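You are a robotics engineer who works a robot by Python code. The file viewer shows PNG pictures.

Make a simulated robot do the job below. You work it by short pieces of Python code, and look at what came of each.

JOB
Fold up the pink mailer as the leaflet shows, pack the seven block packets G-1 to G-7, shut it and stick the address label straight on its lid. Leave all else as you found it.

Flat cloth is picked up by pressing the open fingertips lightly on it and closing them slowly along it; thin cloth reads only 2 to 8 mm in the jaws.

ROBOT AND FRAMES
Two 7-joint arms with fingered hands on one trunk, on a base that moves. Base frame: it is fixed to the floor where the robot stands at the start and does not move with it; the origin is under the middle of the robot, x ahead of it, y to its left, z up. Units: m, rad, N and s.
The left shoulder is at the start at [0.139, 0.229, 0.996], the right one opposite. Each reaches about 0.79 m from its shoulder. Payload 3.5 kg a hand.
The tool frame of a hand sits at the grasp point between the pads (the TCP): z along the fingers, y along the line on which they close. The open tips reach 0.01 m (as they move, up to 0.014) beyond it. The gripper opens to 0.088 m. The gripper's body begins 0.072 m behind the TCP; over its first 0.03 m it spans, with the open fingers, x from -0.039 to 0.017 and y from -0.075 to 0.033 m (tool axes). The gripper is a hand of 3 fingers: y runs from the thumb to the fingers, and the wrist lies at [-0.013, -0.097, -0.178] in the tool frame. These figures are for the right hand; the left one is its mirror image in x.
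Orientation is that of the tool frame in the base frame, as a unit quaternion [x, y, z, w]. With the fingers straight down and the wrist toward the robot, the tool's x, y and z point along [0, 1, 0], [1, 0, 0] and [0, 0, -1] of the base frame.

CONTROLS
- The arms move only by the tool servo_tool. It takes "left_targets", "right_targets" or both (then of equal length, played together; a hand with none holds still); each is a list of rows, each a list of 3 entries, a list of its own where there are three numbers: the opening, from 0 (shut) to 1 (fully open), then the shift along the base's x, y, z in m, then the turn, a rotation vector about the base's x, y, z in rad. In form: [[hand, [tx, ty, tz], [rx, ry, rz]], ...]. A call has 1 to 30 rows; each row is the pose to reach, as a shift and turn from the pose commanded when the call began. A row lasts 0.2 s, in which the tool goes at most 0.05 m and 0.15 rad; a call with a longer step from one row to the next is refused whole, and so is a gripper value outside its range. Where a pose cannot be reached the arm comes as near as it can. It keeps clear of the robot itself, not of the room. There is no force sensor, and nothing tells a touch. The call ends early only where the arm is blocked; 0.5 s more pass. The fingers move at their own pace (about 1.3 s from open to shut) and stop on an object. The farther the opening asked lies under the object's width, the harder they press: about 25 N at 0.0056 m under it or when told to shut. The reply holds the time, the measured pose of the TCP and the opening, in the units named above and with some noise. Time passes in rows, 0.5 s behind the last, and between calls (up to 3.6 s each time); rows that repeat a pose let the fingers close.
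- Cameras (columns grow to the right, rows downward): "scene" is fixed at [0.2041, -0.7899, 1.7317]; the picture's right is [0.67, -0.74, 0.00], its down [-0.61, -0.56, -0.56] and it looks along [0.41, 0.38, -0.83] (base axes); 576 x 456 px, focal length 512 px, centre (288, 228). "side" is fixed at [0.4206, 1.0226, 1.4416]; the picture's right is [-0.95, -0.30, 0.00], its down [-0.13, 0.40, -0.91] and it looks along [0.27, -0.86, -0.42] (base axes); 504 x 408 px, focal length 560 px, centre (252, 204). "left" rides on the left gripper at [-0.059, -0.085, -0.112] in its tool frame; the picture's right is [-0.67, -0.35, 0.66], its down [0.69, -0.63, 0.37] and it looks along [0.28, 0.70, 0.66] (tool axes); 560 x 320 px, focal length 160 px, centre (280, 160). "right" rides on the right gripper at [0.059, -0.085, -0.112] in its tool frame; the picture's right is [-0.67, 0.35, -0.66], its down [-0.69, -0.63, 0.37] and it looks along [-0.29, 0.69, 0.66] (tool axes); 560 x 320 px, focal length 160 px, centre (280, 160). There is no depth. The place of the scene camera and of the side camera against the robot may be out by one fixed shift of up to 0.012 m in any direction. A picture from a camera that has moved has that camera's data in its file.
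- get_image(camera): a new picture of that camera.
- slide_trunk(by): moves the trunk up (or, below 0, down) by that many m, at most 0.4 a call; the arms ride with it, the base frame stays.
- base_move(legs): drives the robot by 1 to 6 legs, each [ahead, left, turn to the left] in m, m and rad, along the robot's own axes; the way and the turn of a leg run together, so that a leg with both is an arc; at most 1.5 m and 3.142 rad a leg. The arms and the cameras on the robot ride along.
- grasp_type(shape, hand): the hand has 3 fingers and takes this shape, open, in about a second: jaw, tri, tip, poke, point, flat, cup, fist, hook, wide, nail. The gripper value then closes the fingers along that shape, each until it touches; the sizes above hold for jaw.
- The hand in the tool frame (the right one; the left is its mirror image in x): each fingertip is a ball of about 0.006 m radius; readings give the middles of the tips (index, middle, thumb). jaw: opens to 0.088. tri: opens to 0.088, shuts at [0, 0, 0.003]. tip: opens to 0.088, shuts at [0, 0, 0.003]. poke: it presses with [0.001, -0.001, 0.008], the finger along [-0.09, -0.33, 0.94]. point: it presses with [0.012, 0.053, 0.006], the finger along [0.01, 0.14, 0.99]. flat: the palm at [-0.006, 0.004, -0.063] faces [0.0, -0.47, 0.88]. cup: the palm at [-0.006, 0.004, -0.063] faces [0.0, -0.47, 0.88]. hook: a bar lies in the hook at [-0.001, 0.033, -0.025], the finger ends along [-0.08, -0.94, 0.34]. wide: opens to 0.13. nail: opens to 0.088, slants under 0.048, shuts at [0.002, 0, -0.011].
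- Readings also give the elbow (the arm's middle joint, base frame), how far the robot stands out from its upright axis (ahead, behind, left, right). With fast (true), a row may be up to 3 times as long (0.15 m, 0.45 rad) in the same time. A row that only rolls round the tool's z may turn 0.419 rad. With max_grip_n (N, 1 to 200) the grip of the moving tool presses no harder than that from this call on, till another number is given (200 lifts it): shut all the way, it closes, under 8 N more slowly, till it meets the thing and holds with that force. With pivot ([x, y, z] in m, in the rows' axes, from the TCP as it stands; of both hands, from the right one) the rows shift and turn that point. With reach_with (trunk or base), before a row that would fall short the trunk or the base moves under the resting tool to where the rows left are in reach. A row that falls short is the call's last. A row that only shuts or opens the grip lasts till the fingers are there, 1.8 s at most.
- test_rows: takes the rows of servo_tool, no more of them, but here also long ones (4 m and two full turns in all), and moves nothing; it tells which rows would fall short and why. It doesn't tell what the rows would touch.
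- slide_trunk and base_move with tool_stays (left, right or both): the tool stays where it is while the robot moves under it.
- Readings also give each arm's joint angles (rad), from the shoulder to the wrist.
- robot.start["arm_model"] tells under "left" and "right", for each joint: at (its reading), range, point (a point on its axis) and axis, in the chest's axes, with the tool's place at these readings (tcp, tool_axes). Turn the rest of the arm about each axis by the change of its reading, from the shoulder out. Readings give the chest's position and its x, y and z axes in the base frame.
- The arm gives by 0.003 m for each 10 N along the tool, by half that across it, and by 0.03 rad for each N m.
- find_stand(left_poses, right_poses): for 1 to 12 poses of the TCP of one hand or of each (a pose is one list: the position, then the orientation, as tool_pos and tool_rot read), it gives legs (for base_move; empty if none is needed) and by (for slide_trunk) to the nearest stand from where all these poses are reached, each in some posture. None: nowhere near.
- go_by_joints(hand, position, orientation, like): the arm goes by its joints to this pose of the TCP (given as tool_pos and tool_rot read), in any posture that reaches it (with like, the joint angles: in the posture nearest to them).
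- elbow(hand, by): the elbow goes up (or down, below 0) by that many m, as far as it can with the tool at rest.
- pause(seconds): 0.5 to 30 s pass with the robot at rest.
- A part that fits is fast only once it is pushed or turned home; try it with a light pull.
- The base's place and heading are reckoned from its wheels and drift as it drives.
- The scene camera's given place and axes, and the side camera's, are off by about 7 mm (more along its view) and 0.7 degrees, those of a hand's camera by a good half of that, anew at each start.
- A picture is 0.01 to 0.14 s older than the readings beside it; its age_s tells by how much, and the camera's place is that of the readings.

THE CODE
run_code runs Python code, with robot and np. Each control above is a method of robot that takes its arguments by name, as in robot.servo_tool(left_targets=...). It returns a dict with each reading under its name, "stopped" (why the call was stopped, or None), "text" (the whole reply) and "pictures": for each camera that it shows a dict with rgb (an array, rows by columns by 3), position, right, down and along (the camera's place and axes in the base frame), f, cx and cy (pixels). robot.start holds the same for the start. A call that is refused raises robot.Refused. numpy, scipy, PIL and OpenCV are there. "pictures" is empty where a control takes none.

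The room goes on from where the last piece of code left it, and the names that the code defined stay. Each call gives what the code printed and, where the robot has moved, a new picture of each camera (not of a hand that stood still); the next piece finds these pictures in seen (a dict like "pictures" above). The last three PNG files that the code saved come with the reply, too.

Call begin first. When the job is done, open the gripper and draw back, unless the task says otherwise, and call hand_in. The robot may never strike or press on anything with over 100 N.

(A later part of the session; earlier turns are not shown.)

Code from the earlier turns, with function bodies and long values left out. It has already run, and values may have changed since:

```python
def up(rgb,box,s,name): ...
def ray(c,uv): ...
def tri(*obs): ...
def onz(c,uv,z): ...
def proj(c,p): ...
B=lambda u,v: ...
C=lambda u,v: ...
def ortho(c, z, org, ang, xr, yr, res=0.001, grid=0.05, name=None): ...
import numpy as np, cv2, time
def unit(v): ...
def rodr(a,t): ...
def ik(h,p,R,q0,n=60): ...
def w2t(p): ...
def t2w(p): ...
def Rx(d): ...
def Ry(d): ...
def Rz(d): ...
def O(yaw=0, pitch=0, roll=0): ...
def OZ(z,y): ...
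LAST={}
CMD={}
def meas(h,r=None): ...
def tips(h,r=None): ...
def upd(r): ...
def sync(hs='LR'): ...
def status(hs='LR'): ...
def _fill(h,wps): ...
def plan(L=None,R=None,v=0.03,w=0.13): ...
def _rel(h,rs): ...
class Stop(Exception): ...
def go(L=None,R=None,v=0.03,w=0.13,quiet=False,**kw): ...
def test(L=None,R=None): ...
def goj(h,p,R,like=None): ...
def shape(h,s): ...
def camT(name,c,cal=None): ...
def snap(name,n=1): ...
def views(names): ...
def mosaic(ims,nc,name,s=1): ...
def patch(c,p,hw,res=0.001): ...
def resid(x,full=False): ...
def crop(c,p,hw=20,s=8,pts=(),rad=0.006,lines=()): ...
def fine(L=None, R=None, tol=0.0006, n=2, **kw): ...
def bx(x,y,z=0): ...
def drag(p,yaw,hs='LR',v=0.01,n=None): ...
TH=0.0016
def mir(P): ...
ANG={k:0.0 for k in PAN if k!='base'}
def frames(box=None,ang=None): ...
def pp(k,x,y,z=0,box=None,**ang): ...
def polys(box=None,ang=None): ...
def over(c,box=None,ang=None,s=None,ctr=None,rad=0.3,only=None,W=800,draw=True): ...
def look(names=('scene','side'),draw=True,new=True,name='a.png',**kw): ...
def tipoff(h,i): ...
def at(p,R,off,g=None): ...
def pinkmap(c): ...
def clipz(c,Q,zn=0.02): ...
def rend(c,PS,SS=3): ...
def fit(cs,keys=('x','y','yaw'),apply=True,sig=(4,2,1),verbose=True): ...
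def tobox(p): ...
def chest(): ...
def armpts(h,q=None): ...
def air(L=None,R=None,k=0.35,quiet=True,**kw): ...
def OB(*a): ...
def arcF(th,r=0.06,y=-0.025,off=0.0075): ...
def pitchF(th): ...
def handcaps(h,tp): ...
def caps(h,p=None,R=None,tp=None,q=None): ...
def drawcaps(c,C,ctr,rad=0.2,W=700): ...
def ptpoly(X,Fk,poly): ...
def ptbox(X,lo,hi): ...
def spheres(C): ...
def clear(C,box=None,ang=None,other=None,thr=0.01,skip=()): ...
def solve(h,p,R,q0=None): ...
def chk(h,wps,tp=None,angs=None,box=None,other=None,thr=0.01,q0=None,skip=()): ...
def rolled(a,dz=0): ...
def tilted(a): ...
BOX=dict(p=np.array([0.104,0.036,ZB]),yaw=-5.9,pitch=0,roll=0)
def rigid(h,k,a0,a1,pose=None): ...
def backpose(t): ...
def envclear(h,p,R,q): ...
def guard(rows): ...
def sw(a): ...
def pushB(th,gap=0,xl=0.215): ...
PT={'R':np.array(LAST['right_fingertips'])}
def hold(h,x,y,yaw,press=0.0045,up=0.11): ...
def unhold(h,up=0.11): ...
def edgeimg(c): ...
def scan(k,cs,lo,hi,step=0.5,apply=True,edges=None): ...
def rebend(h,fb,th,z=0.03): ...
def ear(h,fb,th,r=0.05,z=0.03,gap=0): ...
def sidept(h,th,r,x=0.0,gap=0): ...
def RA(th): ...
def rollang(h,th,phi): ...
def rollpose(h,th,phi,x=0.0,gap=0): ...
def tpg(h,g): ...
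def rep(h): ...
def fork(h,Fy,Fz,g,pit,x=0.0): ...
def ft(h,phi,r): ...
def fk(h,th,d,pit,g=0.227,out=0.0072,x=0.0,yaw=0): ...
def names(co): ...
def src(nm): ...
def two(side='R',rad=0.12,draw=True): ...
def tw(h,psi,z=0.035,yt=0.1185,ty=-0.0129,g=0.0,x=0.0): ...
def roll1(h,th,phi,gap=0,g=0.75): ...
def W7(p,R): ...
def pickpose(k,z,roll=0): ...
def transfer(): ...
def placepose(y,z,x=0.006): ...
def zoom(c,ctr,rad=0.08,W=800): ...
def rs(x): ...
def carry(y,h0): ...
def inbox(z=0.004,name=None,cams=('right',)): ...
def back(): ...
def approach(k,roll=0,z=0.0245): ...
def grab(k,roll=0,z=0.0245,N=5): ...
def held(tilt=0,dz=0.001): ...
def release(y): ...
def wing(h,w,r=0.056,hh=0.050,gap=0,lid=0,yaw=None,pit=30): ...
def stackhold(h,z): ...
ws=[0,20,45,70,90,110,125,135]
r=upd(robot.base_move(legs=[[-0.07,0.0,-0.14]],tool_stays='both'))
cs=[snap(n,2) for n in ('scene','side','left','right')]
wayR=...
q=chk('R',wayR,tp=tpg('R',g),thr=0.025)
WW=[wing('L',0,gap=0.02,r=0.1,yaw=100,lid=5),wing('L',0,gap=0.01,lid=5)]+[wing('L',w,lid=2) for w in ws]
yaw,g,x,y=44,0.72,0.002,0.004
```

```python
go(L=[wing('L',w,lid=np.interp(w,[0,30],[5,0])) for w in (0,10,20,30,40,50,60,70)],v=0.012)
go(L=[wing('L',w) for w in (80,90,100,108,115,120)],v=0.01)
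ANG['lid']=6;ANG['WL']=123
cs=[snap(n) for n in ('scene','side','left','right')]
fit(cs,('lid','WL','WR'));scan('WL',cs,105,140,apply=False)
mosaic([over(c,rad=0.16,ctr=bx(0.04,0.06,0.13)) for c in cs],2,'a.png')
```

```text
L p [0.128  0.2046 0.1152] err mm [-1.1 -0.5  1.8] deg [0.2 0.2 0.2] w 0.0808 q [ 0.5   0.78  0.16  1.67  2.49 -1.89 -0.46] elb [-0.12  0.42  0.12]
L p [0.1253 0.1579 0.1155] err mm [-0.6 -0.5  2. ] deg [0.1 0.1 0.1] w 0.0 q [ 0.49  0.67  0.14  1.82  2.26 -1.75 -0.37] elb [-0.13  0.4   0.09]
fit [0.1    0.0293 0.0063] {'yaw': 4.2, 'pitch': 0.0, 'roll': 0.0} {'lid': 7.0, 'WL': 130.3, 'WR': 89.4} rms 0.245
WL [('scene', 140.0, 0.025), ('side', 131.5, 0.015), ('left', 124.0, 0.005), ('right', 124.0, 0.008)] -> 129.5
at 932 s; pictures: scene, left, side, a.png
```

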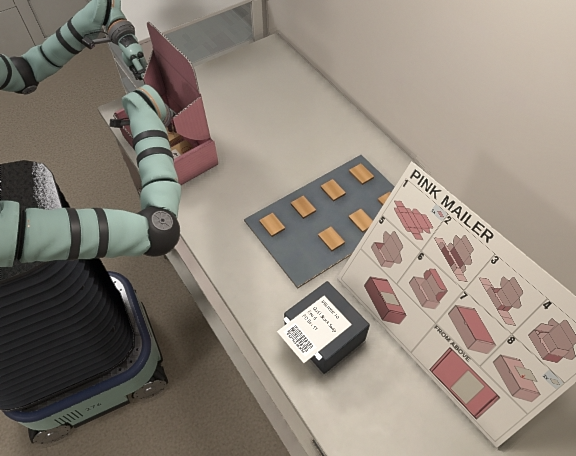

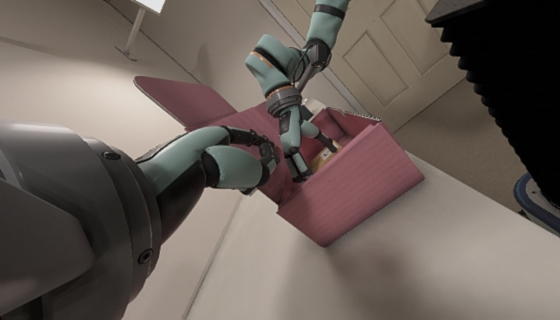

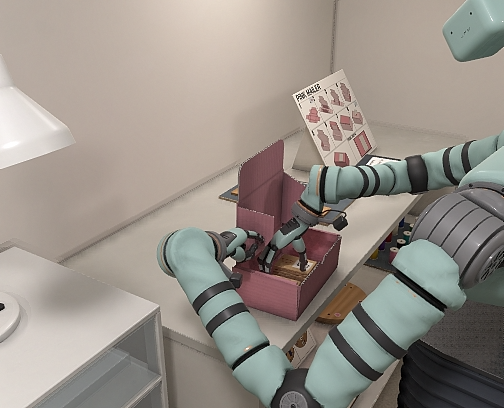

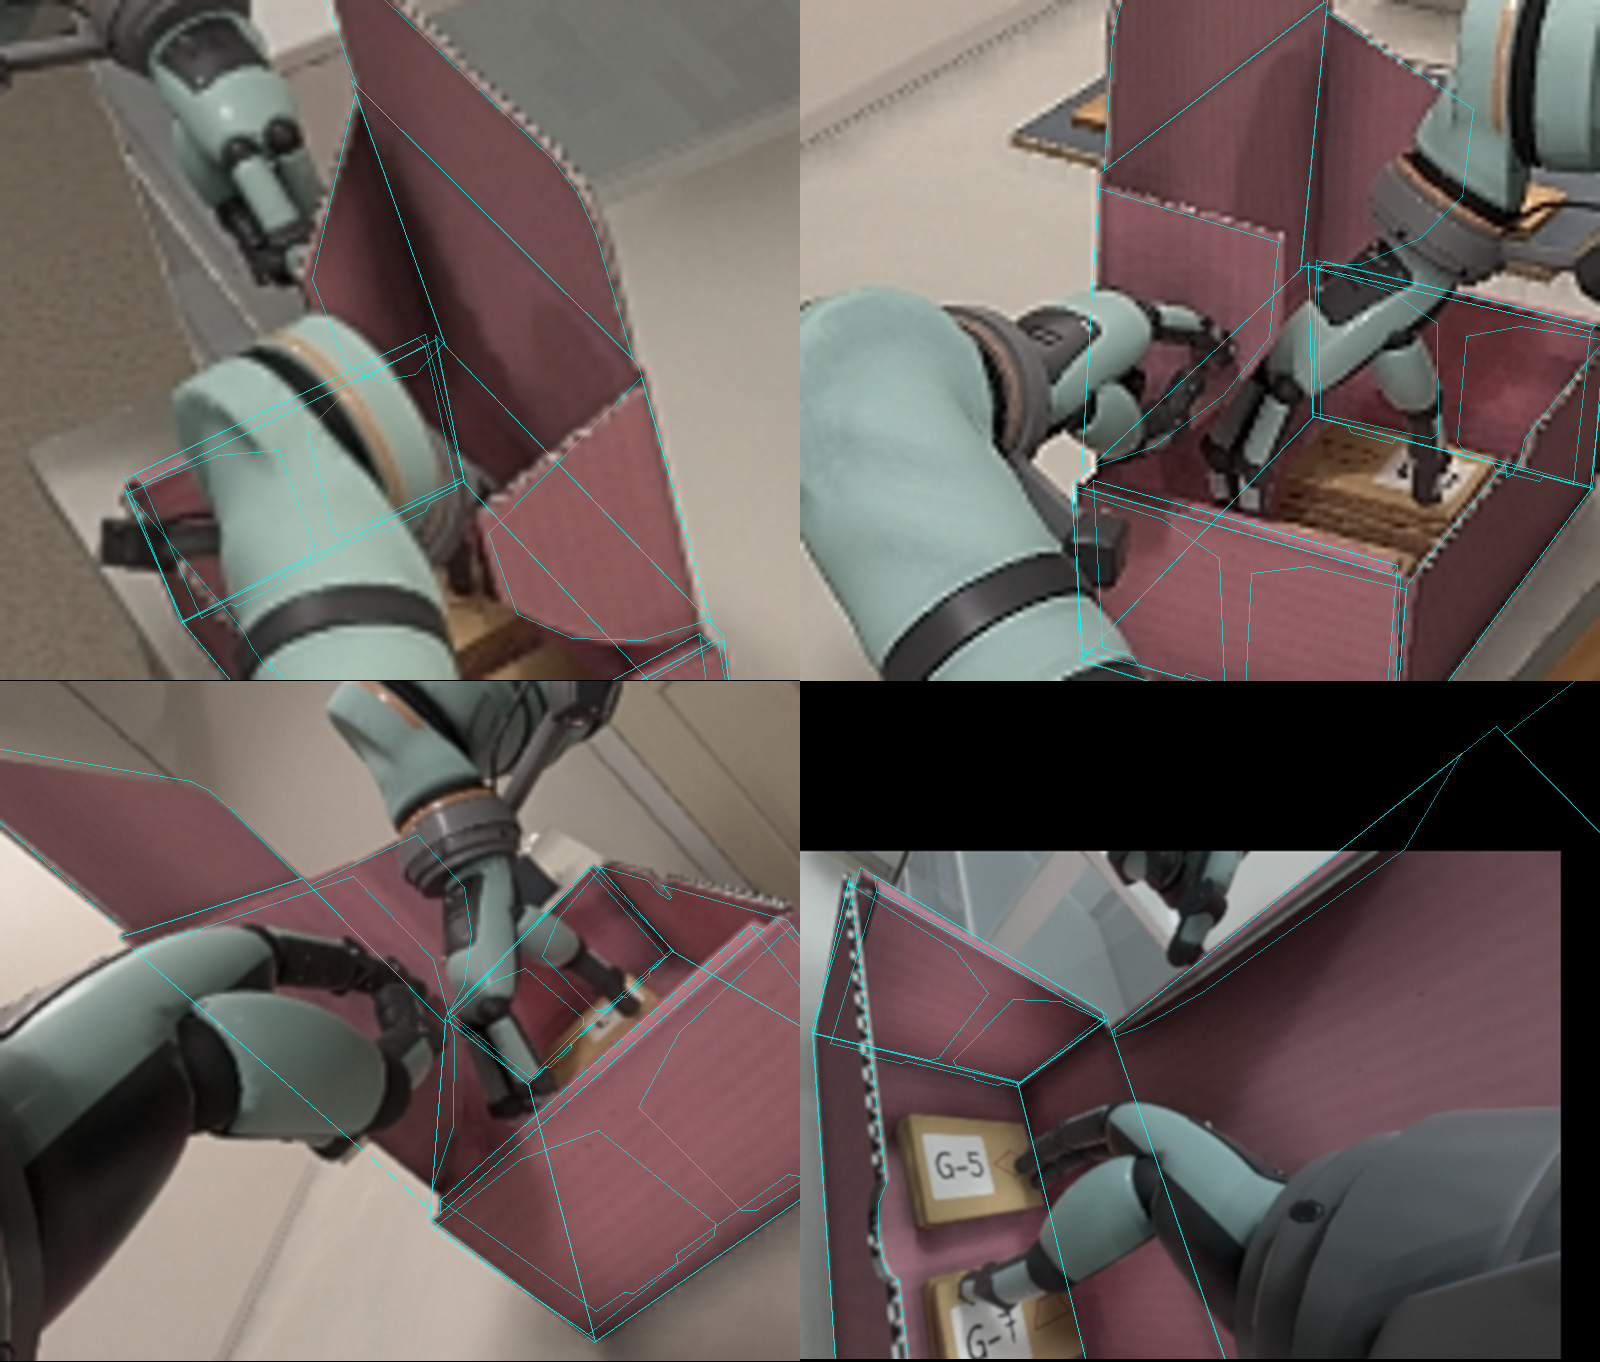

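```python
go(L=[wing('L',124)],v=0.008)
go(L=[wing('L',w) for w in (115,100,85,70)]+[wing('L',70,gap=0.03)],v=0.012,quiet=True)
air(L=[wing('L',60,gap=0.07,yaw=90),(bx(-0.02,0.24,0.15),OB(-70,15))])
go(R=(CMD['R'][0]+[0,0,0.012],),v=0.006,quiet=True)
go(R=[(bx(x-0.015,y,0.09),OB(yaw,-3.9)),(bx(-0.05,y-0.01,0.13),OB(yaw-5,0)),(bx(-0.10,-0.12,0.16),OB(40,10))],v=0.02,quiet=True)
ANG['WL']=93;ANG['WR']=93;ANG['lid']=5
cs=[snap(n,2) for n in ('scene','side','left','right')]
fit(cs,('x','y','yaw','lid','WL','WR'));scan('WL',cs,75,110,apply=False);scan('WR',cs,75,110,apply=False)
mosaic([over(c,rad=0.2,ctr=bx(0.04,0.0,0.13)) for c in cs],2,'a.png')
```

```text
L p [0.1253 0.1564 0.1151] err mm [-2.   1.4  1.6] deg [-0.1 -0.1 -0.1] w 0.0809 q [ 0.49  0.66  0.14  1.82  2.25 -1.74 -0.37] elb [-0.13  0.4   0.09]
fit [0.1004 0.0271 0.0063] {'yaw': 4.1, 'pitch': 0.0, 'roll': 0.0} {'lid': 5.5, 'WL': 86.8, 'WR': 94.7} rms 0.197
WL [('scene', 89.0, 0.019), ('side', 90.5, 0.017), ('left', 88.5, 0.021), ('right', 86.0, 0.031)] -> 88.0
WR [('scene', 96.0, 0.016), ('side', 94.0, 0.015), ('left', 94.5, 0.005), ('right', 86.5, 0.018)] -> 95.0
at 943 s; pictures: scene, right, left, side, a.png
```

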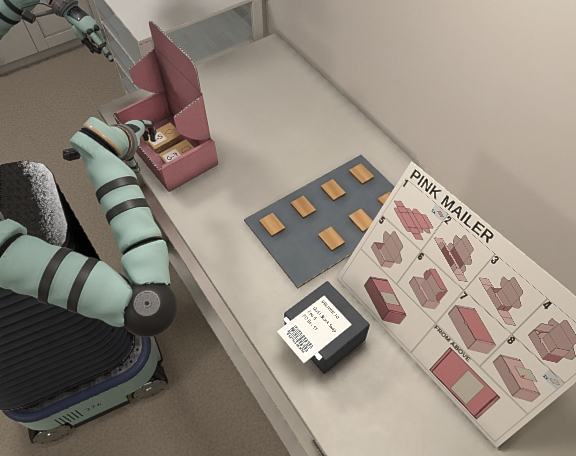

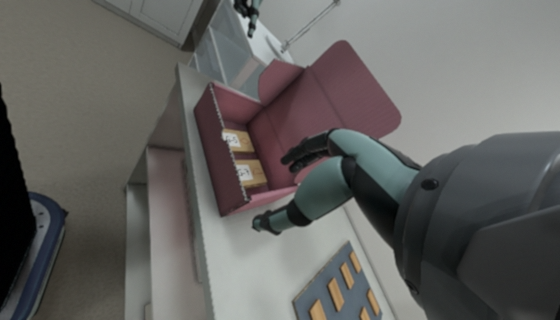

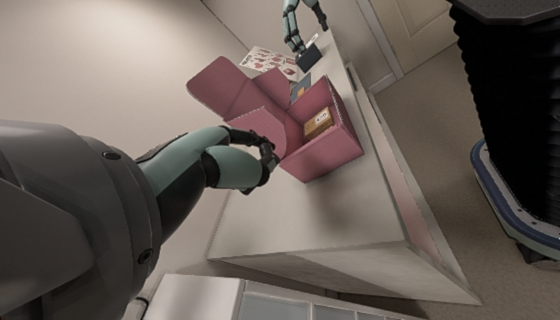

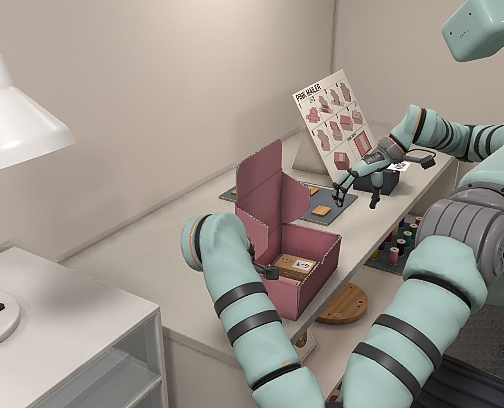

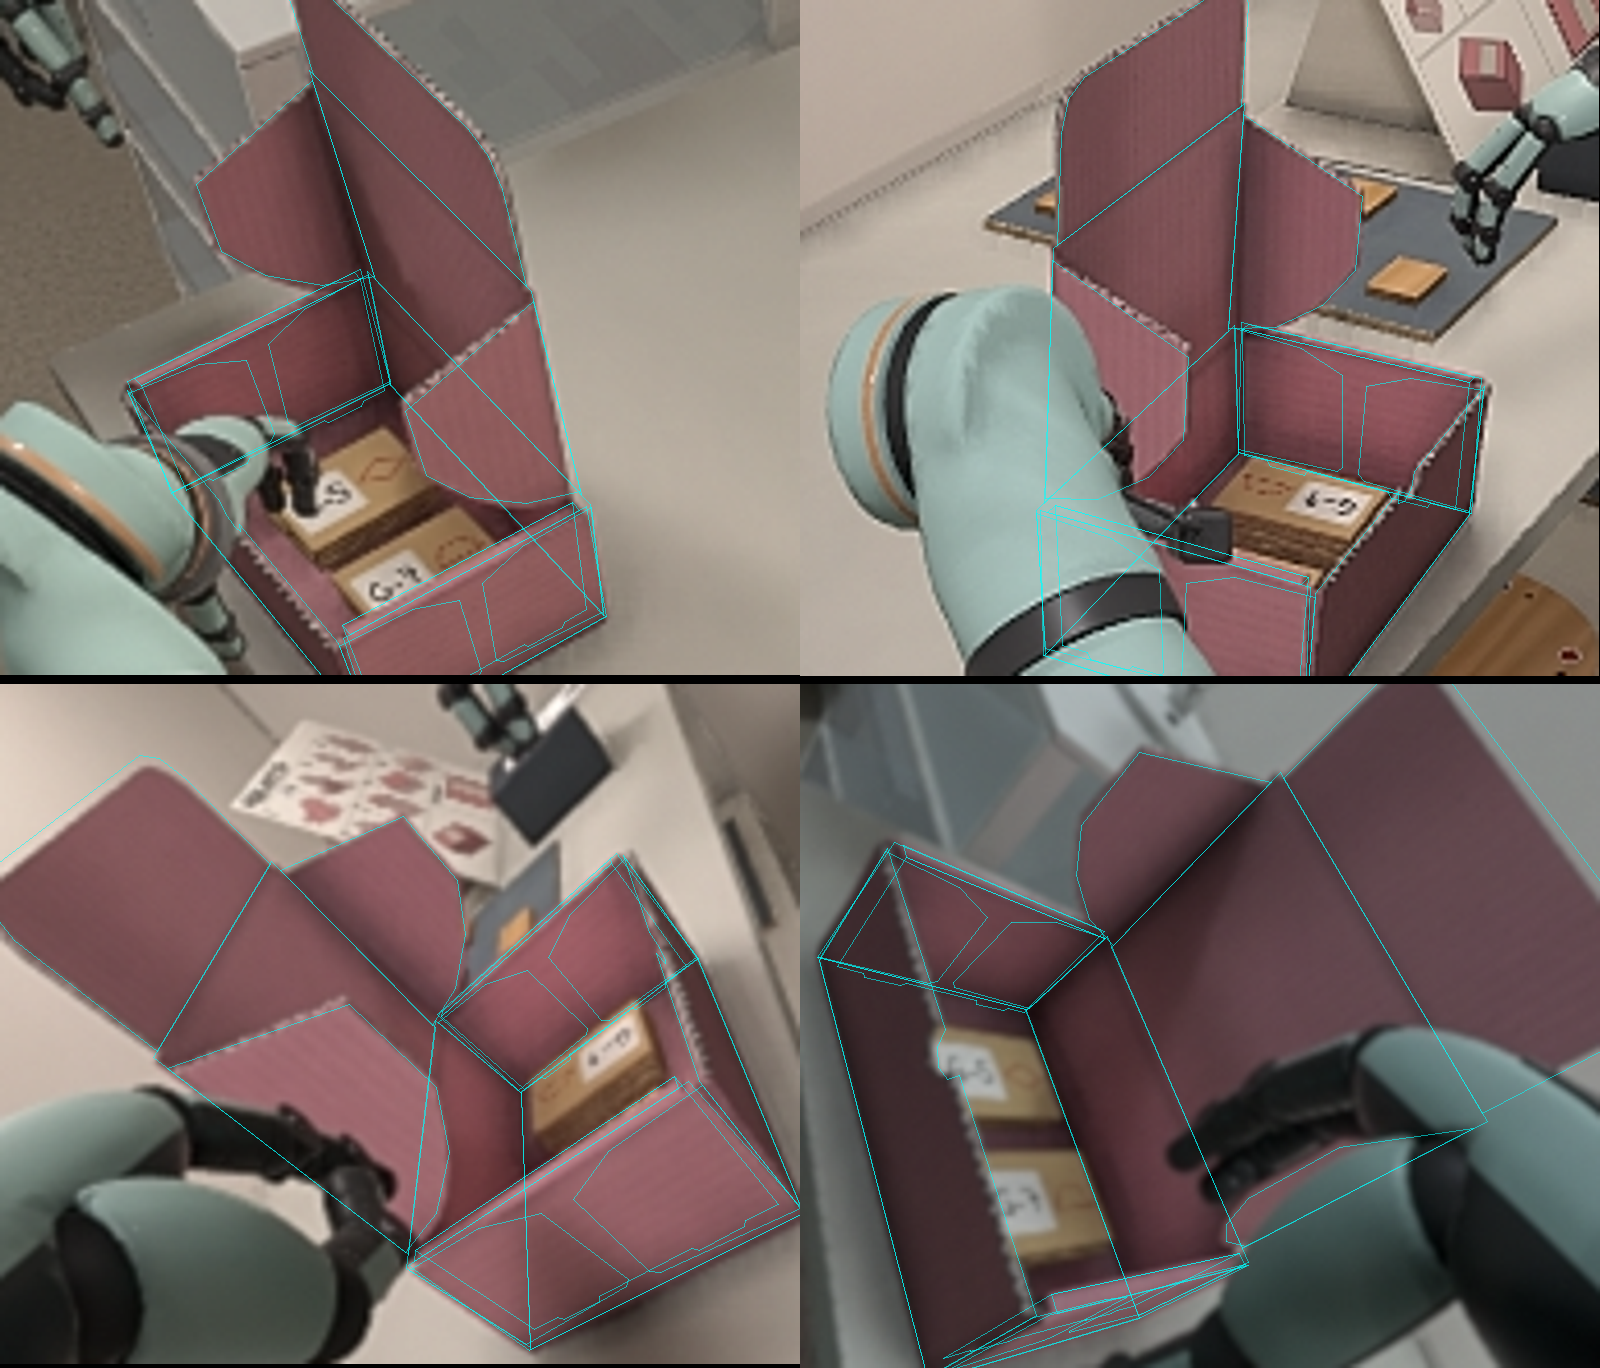

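```python
BOX['p'][:2]=[0.1002,0.0288]
go(R=[(bx(-0.05,y-0.01,0.13),OB(yaw-5,0)),(bx(x-0.015,y,0.09),OB(yaw,-3.9))],quiet=True)
air(R=(bx(x,y,0.055),OB(yaw,-3.9)),k=0.6,v=0.02)
air(R=(bx(x,y,0.040),OB(yaw,-3.9)),k=0.5)
go(R=(bx(x,y,0.026),OB(yaw,-3.9)),v=0.005)
air(L=[wing('L',70,gap=0.05,yaw=92,lid=5),wing('L',85,gap=0.012,lid=5)],k=0.5)
go(L=[wing('L',w,lid=l) for w,l in ((88,5),(100,4),(110,3),(120,2),(126,1),(130,1))],v=0.008)
ANG['WL']=133
cs=[snap(n) for n in ('scene','side','left','right')]
fit(cs,('lid','WL'),apply=False)
im=over(cs[3],rad=0.16,ctr=bx(0.04,0.06,0.13));im2=over(cs[1],rad=0.16,ctr=bx(0.04,0.06,0.13))
go(L=[wing('L',w,lid=3) for w in (115,100,85,70)]+[wing('L',70,gap=0.03)],v=0.012,quiet=True)
ANG['WL']=93
cs=[snap(n,2) for n in ('scene','side','left','right')]
fit(cs,('lid','WL'));scan('WL',cs,75,110,apply=False)
mosaic([im,im2]+[over(c,rad=0.16,ctr=bx(0.04,0.06,0.13)) for c in (cs[3],cs[1])],2,'a.png')
```

```text
R p [0.1029 0.0321 0.0357] err mm [ 0.9 -0.8  3.4] deg [ 0.  -0.3 -0.2] w 0.0624 q [ 1.22  0.39 -1.01  1.7   1.26 -1.48  0.86] elb [-0.06 -0.3   0.18]
L p [0.1282 0.151  0.1122] err mm [-1.5  1.5 -0.3] deg [ 0.  -0.2 -0.3] w 0.0001 q [ 0.5   0.67  0.12  1.82  2.23 -1.7  -0.39] elb [-0.13  0.4   0.09]
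fit [0.1002 0.0288 0.0063] {'yaw': 4.1, 'pitch': 0.0, 'roll': 0.0} {'lid': 4.4, 'WL': 139.9} rms 0.268
fit [0.1002 0.0288 0.0063] {'yaw': 4.1, 'pitch': 0.0, 'roll': 0.0} {'lid': 5.3, 'WL': 94.6} rms 0.222
WL [('scene', 97.5, 0.009), ('side', 102.0, 0.015), ('left', 80.5, 0.005), ('right', 94.0, 0.02)] -> 94.5
at 954 s; pictures: scene, right, left, side, a.png
```

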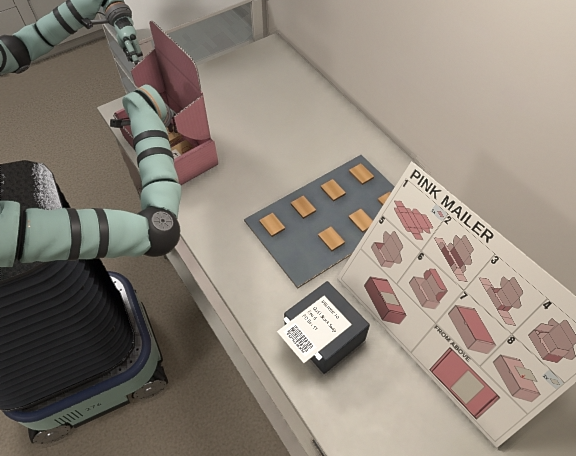

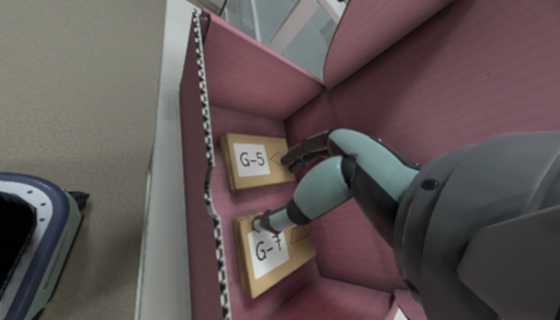

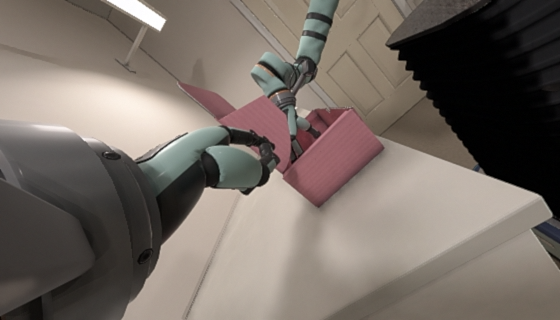

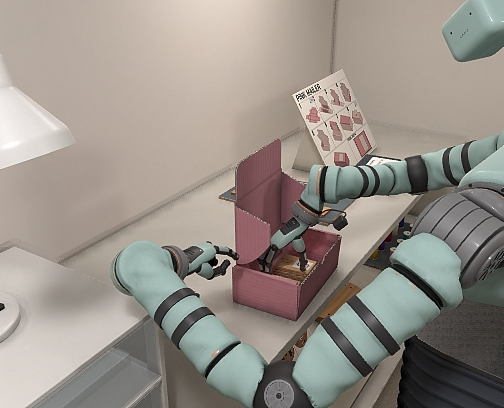

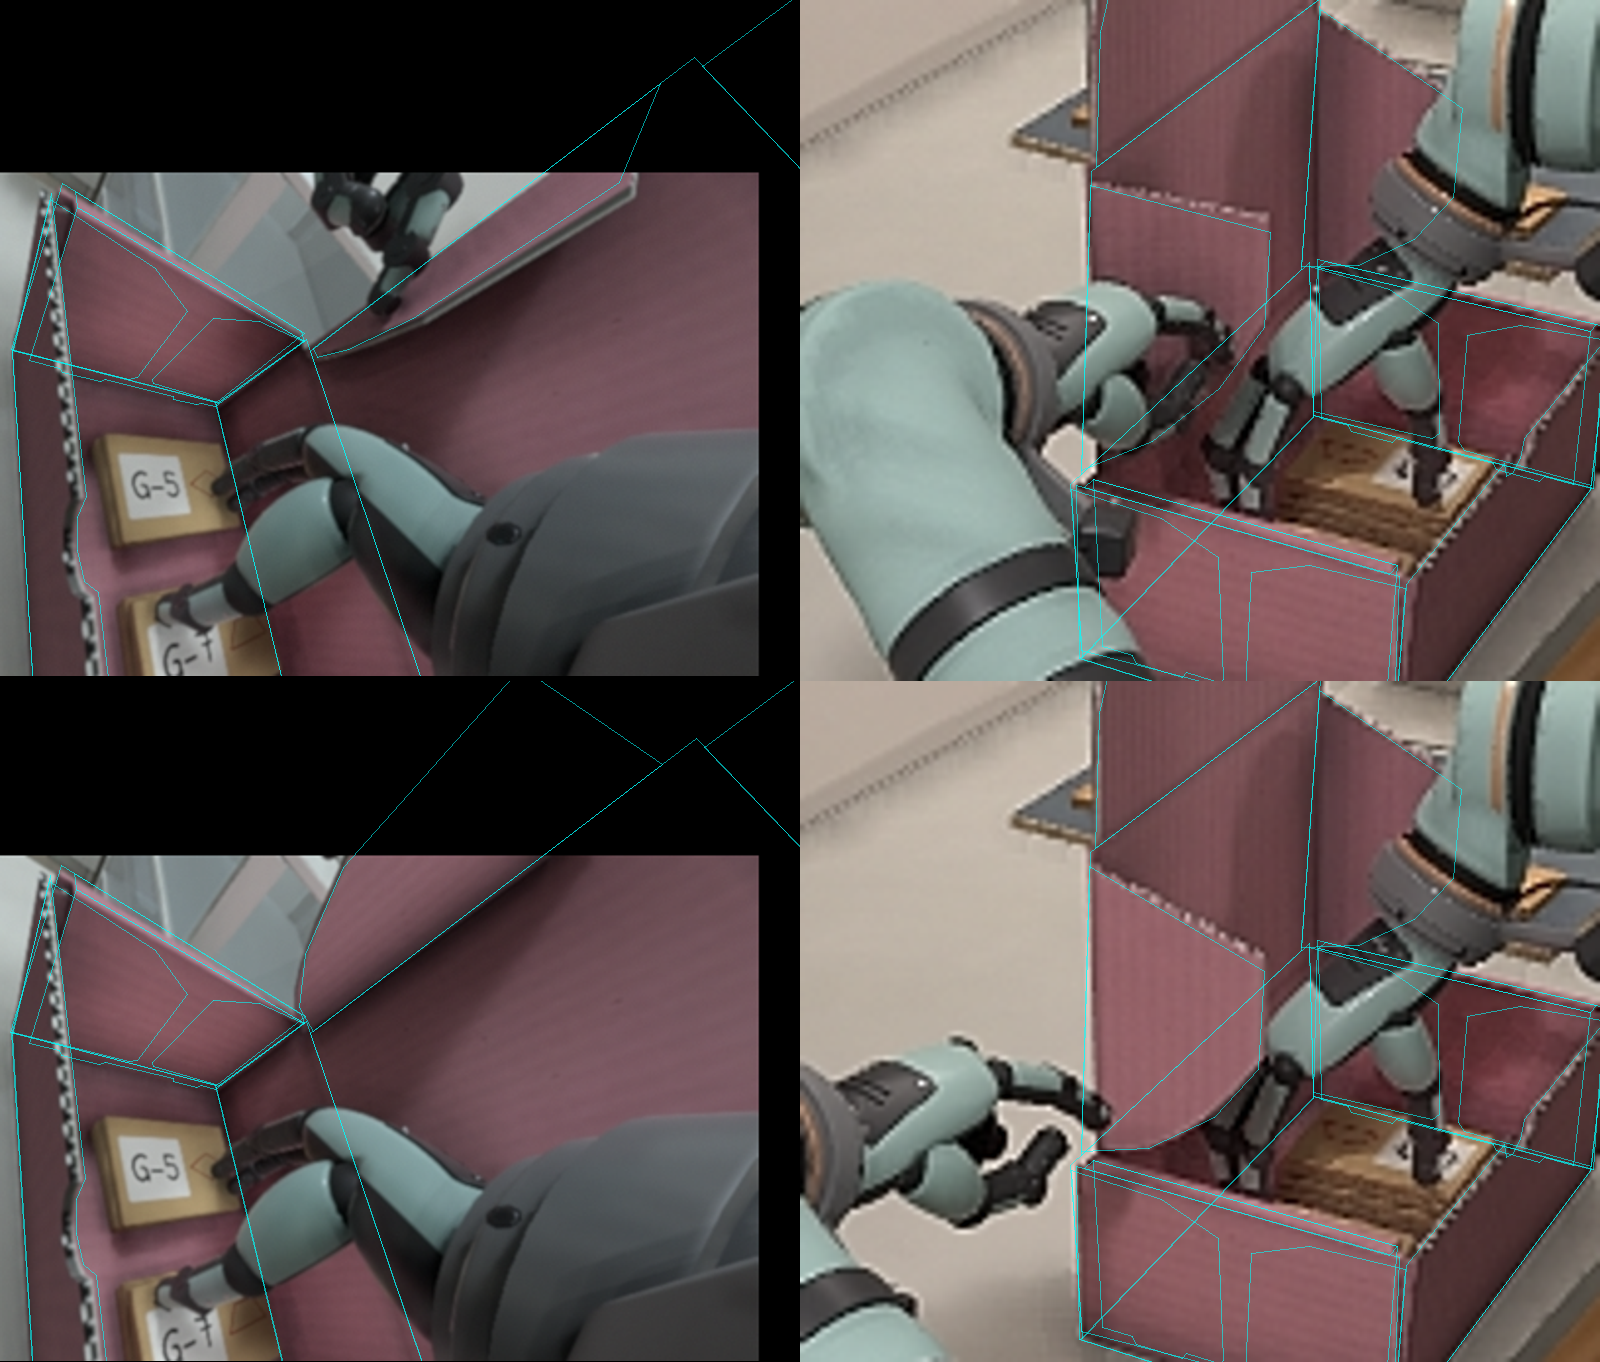

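```python
air(L=[wing('L',60,gap=0.07,yaw=90),(bx(-0.02,0.25,0.15),OB(-70,15))])
go(R=(CMD['R'][0]+[0,0,0.012],),v=0.006,quiet=True)
go(R=[(bx(x-0.015,y,0.09),OB(yaw,-3.9)),(bx(-0.05,y-0.01,0.13),OB(yaw-5,0)),(bx(-0.08,-0.04,0.2),OB(25,10))],v=0.02,quiet=True)
shape('L','jaw')
r=upd(robot.base_move(legs=[[-0.07,0.03,0.0]],tool_stays='both'));print(r['stopped']);sync();status()
print(w2t(np.r_[LAST['robot x, y, heading'][:2],0]),armpts('R')[1],armpts('L')[1])
cs=[snap(n,2) for n in ('scene','side','left','right')]
fit(cs[:2],('x','y','yaw','B','lid','tuck'),apply=False)
fit(cs[2:],('x','y','yaw','lid'),apply=True)
def tk(t,lid,lead,r=0.052,g=None,y=-0.01,dz=0):
    p=pp('tuck',0.287+r+dz,y,-TH/2,lid=lid,tuck=t)
    return at(p,OB(0,ANG['B']+lid-90+t+lead),[-0.002,-0.0005,0.003],g)
l0=ANG['lid']
TS=[(0,l0,0),(6,l0+2,5),(14,l0+4,8),(24,l0+6,7),(36,l0+7,4),(50,l0+6,0),(65,l0+4,-4),(80,l0+2,-9),(92,l0+1,-12),(102,l0,-14)]
WT=[tk(0,l0,0,dz=0.05)]+[tk(*s) for s in TS]
test(R=[(bx(-0.04,-0.02,0.30),OB(10,5))]+WT)
q=chk('R',WT,tp=tpg('R',0.02),angs=[{}]+[{'tuck':s[0],'lid':s[1]} for s in TS],thr=0.03,other=caps('L'),skip=('tuck',));print(armpts('R',q)[[3,5]])
```

```text
L jaw [[-0.006, 0.0497, 0.0017], [0.0086, 0.042, 0.0038], [-0.0007, -0.0448, 0.003]] None
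None
L p [0.0642 0.2774 0.1534] err mm [0. 0. 0.] deg [0. 0. 0.] w 0.0875 q [ 0.4   1.02  0.21  1.98  2.12 -1.6  -0.05] elb [-0.21  0.52  0.16]
R p [ 0.0238 -0.0169  0.2081] err mm [0. 0. 0.] deg [0. 0. 0.] w 0.0648 q [ 1.36  0.76 -0.79  2.19  1.44 -1.76  1.44] elb [-0.13 -0.35  0.26]
[-0.4442  0.0513 -0.776 ] [-0.384  -0.1923  0.3219] [-0.3323  0.2807  0.3102]
fit [0.1007 0.0264 0.0063] {'yaw': 3.9, 'pitch': 0.0, 'roll': 0.0} {'B': 90.8, 'lid': -0.4, 'tuck': 2.1} rms 0.105
fit [0.0983 0.027  0.0063] {'yaw': 3.9, 'pitch': 0.0, 'roll': 0.0} {'lid': 4.9} rms 0.211
every row is in reach
right fingertips at the last pose, as now bent (base frame): [[0.676, 0.025, 1.026], [0.674, 0.011, 1.026], [0.676, 0.02, 0.95]]
0  [ 1.9  0.4 -0.9  1.2  1.6 -1.9  1.5] 
1  [ 1.8  0.4 -0.9  1.3  1.5 -1.9  1.5] 
2  [ 1.7  0.5 -1.   1.6  1.3 -1.8  1.7] 
3  [ 1.6  0.6 -1.   1.8  1.  -1.8  1.8] 
4  [ 1.6  0.6 -1.1  2.   0.8 -1.9  2. ] 
5  [ 1.5  0.6 -1.2  2.1  0.5 -1.9  2.1] 
6  [ 1.5  0.6 -1.3  2.1  0.3 -1.9  2.1] 
7  [ 1.4  0.6 -1.4  2.   0.1 -1.9  2.2] 
8  [ 1.4  0.5 -1.4  2.  -0.1 -1.9  2.3] 
9  [ 1.4  0.5 -1.5  1.8 -0.3 -1.9  2.4] 
10  [ 1.3  0.5 -1.5  1.7 -0.5 -2.   2.5] F/cam 24
[[-0.1167 -0.2722  0.205 ]
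 [-0.0629 -0.0047  0.1147]]
at 963 s; pictures: scene, right, left, side
```

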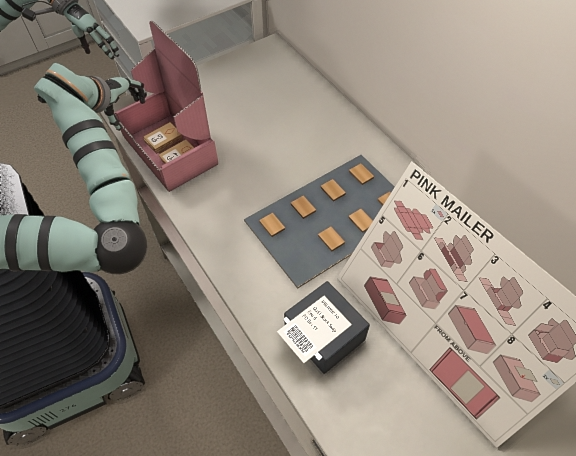

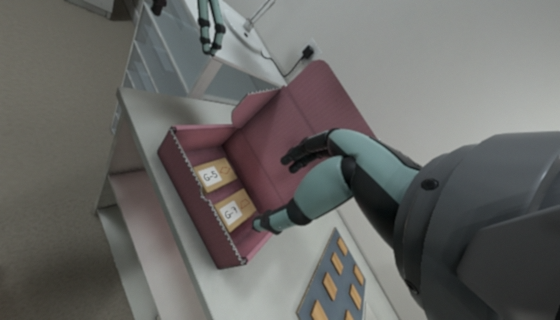

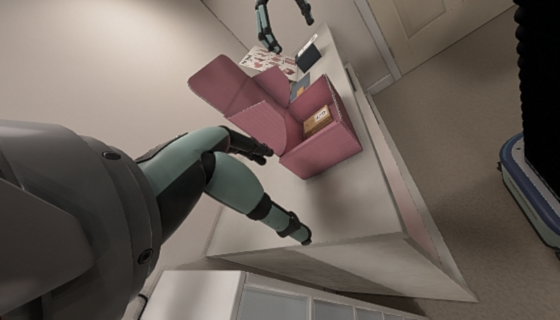

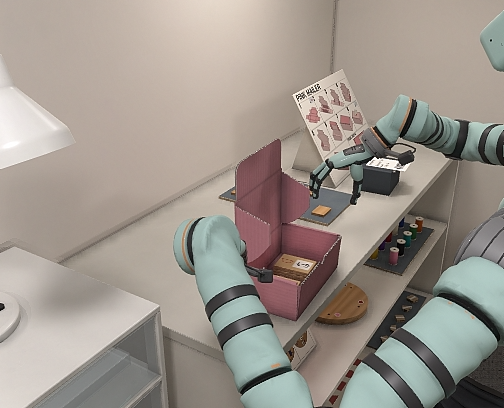

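```python
BOX['p'][0]=0.099;ANG['B']=89;ANG['lid']=l0=2.7
air(R=[(bx(-0.04,-0.02,0.31),OB(10,5),0.4),(bx(0.0,-0.01,0.335),OB(0,3),0.4),tk(0,l0,0,dz=0.05,g=0.4)],k=0.5)
air(R=tk(0,l0,0,dz=0.0,g=0.4),k=0.5,v=0.012,quiet=False)
cs=[snap(n,2) for n in ('scene','side','left','right')]
fit(cs[2:],('lid',),apply=False)
mosaic([over(c,rad=0.14,ctr=bx(0.06,0.0,0.24)) for c in cs],2,'a.png')
```

```text
R p [0.1652 0.0227 0.28  ] err mm [-0.7 -0.8  1.3] deg [ 0.  -0.2 -0. ] w 0.035 q [ 1.81  0.45 -0.94  1.33  1.56 -1.87  1.56] elb [-0.08 -0.23  0.36]
fit [0.099  0.027  0.0063] {'yaw': 3.9, 'pitch': 0.0, 'roll': 0.0} {'lid': 2.9} rms 0.243
at 966 s; pictures: scene, right, side, a.png
```

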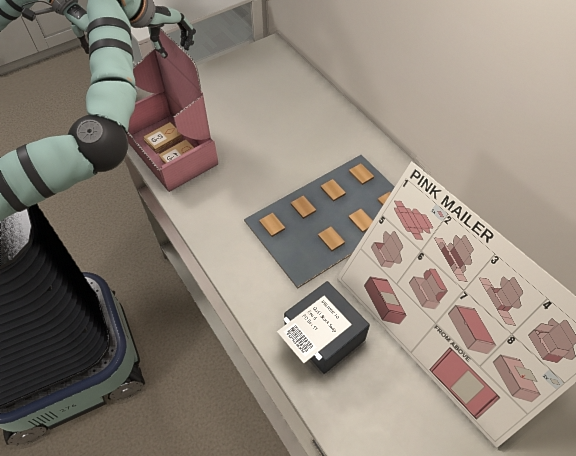

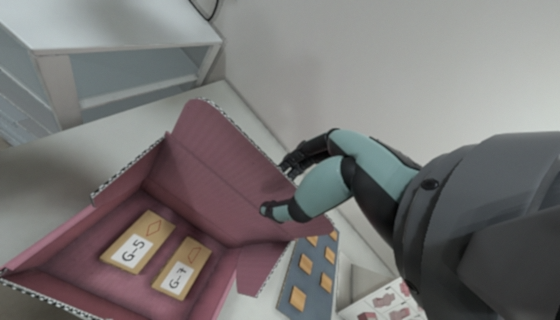

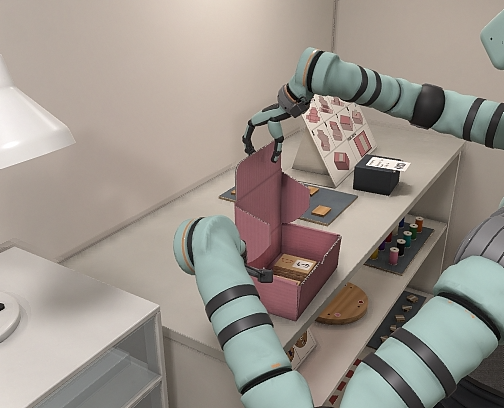

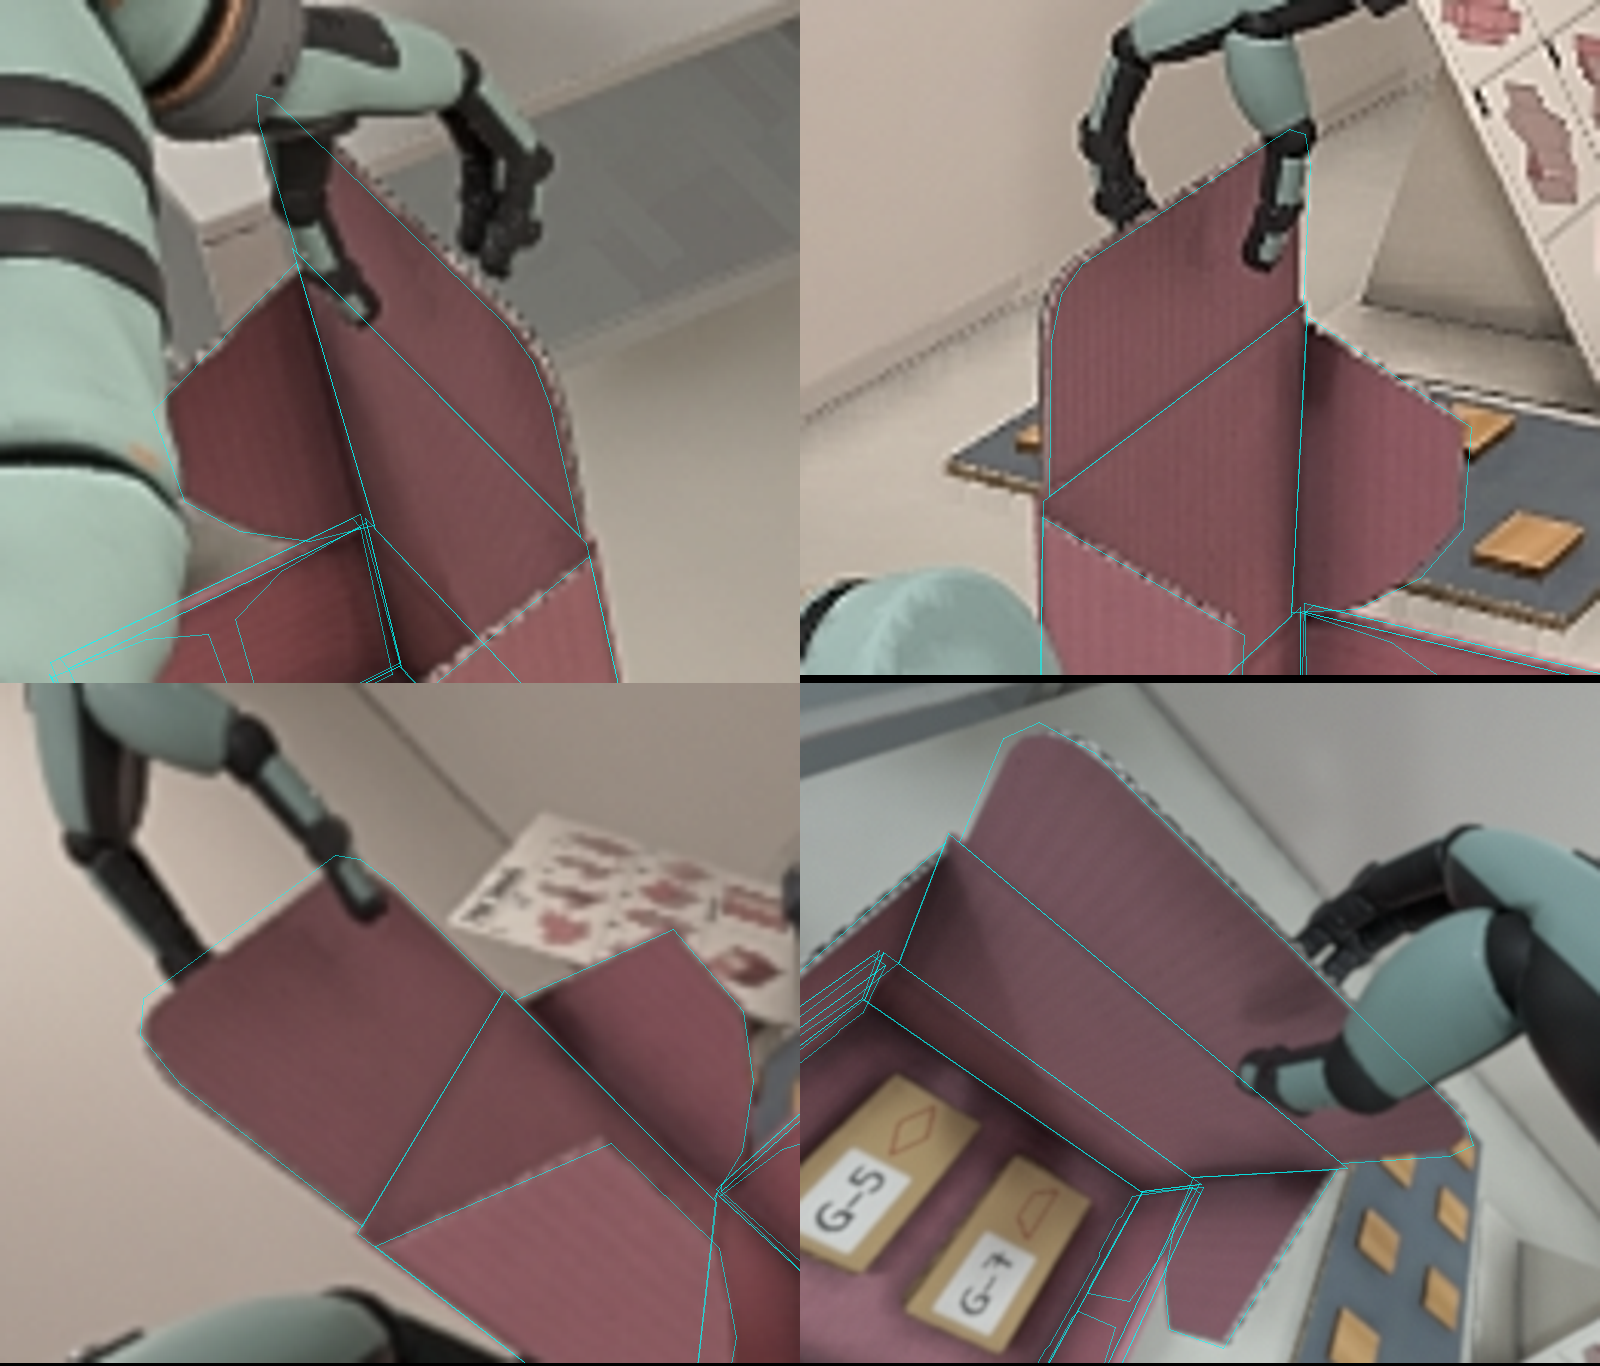

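```python
w=tk(0,l0,0)
go(R=[(w[0],w[1],0.0)]*2,max_grip_n=20);rep('R')
TS=[(6,l0+2,5),(14,l0+4,8),(24,l0+6,7),(36,l0+7,4),(50,l0+6,0),(65,l0+4,-4),(80,l0+2,-9),(92,l0+1,-12),(102,l0,-14)]
go(R=[tk(*s) for s in TS[:4]],v=0.008,w=0.06);rep('R')
ANG['tuck']=36;ANG['lid']=l0+7
cs=[snap(n,1) for n in ('scene','side','left','right')]
fit(cs,('x','lid','tuck'),apply=False)
mosaic([over(c,rad=0.2,ctr=bx(0.04,0.0,0.16)) for c in cs],2,'a.png')
```

```text
R p [0.1672 0.0228 0.2787] err mm [ 1.2 -0.7 -0. ] deg [ 0.  -0.2 -0. ] w 0.0194 q [ 1.8   0.45 -0.94  1.33  1.56 -1.87  1.55] elb [-0.08 -0.23  0.36]
g 0.0 w 0.0194 [ 0.016   0.0129 -0.0163] [[-0.0038, 0.2701], [-0.0178, 0.2703], [-0.0087, 0.2693]]
R p [0.1093 0.0187 0.2656] err mm [-2.6 -1.2  3.5] deg [-0.1 -0.3  0.3] w 0.0001 q [ 1.51  0.59 -1.15  2.08  0.56 -1.9   2.05] elb [-0.1  -0.29  0.27]
g 0.0 w 0.0001 [ 0.0057  0.0053 -0.0036] [[-0.0049, 0.2618], [-0.0211, 0.2609], [-0.0102, 0.2556]]
fit [0.1039 0.027  0.0063] {'yaw': 3.9, 'pitch': 0.0, 'roll': 0.0} {'lid': 17.1, 'tuck': 16.4} rms 0.245
at 970 s; pictures: scene, right, side, a.png
```

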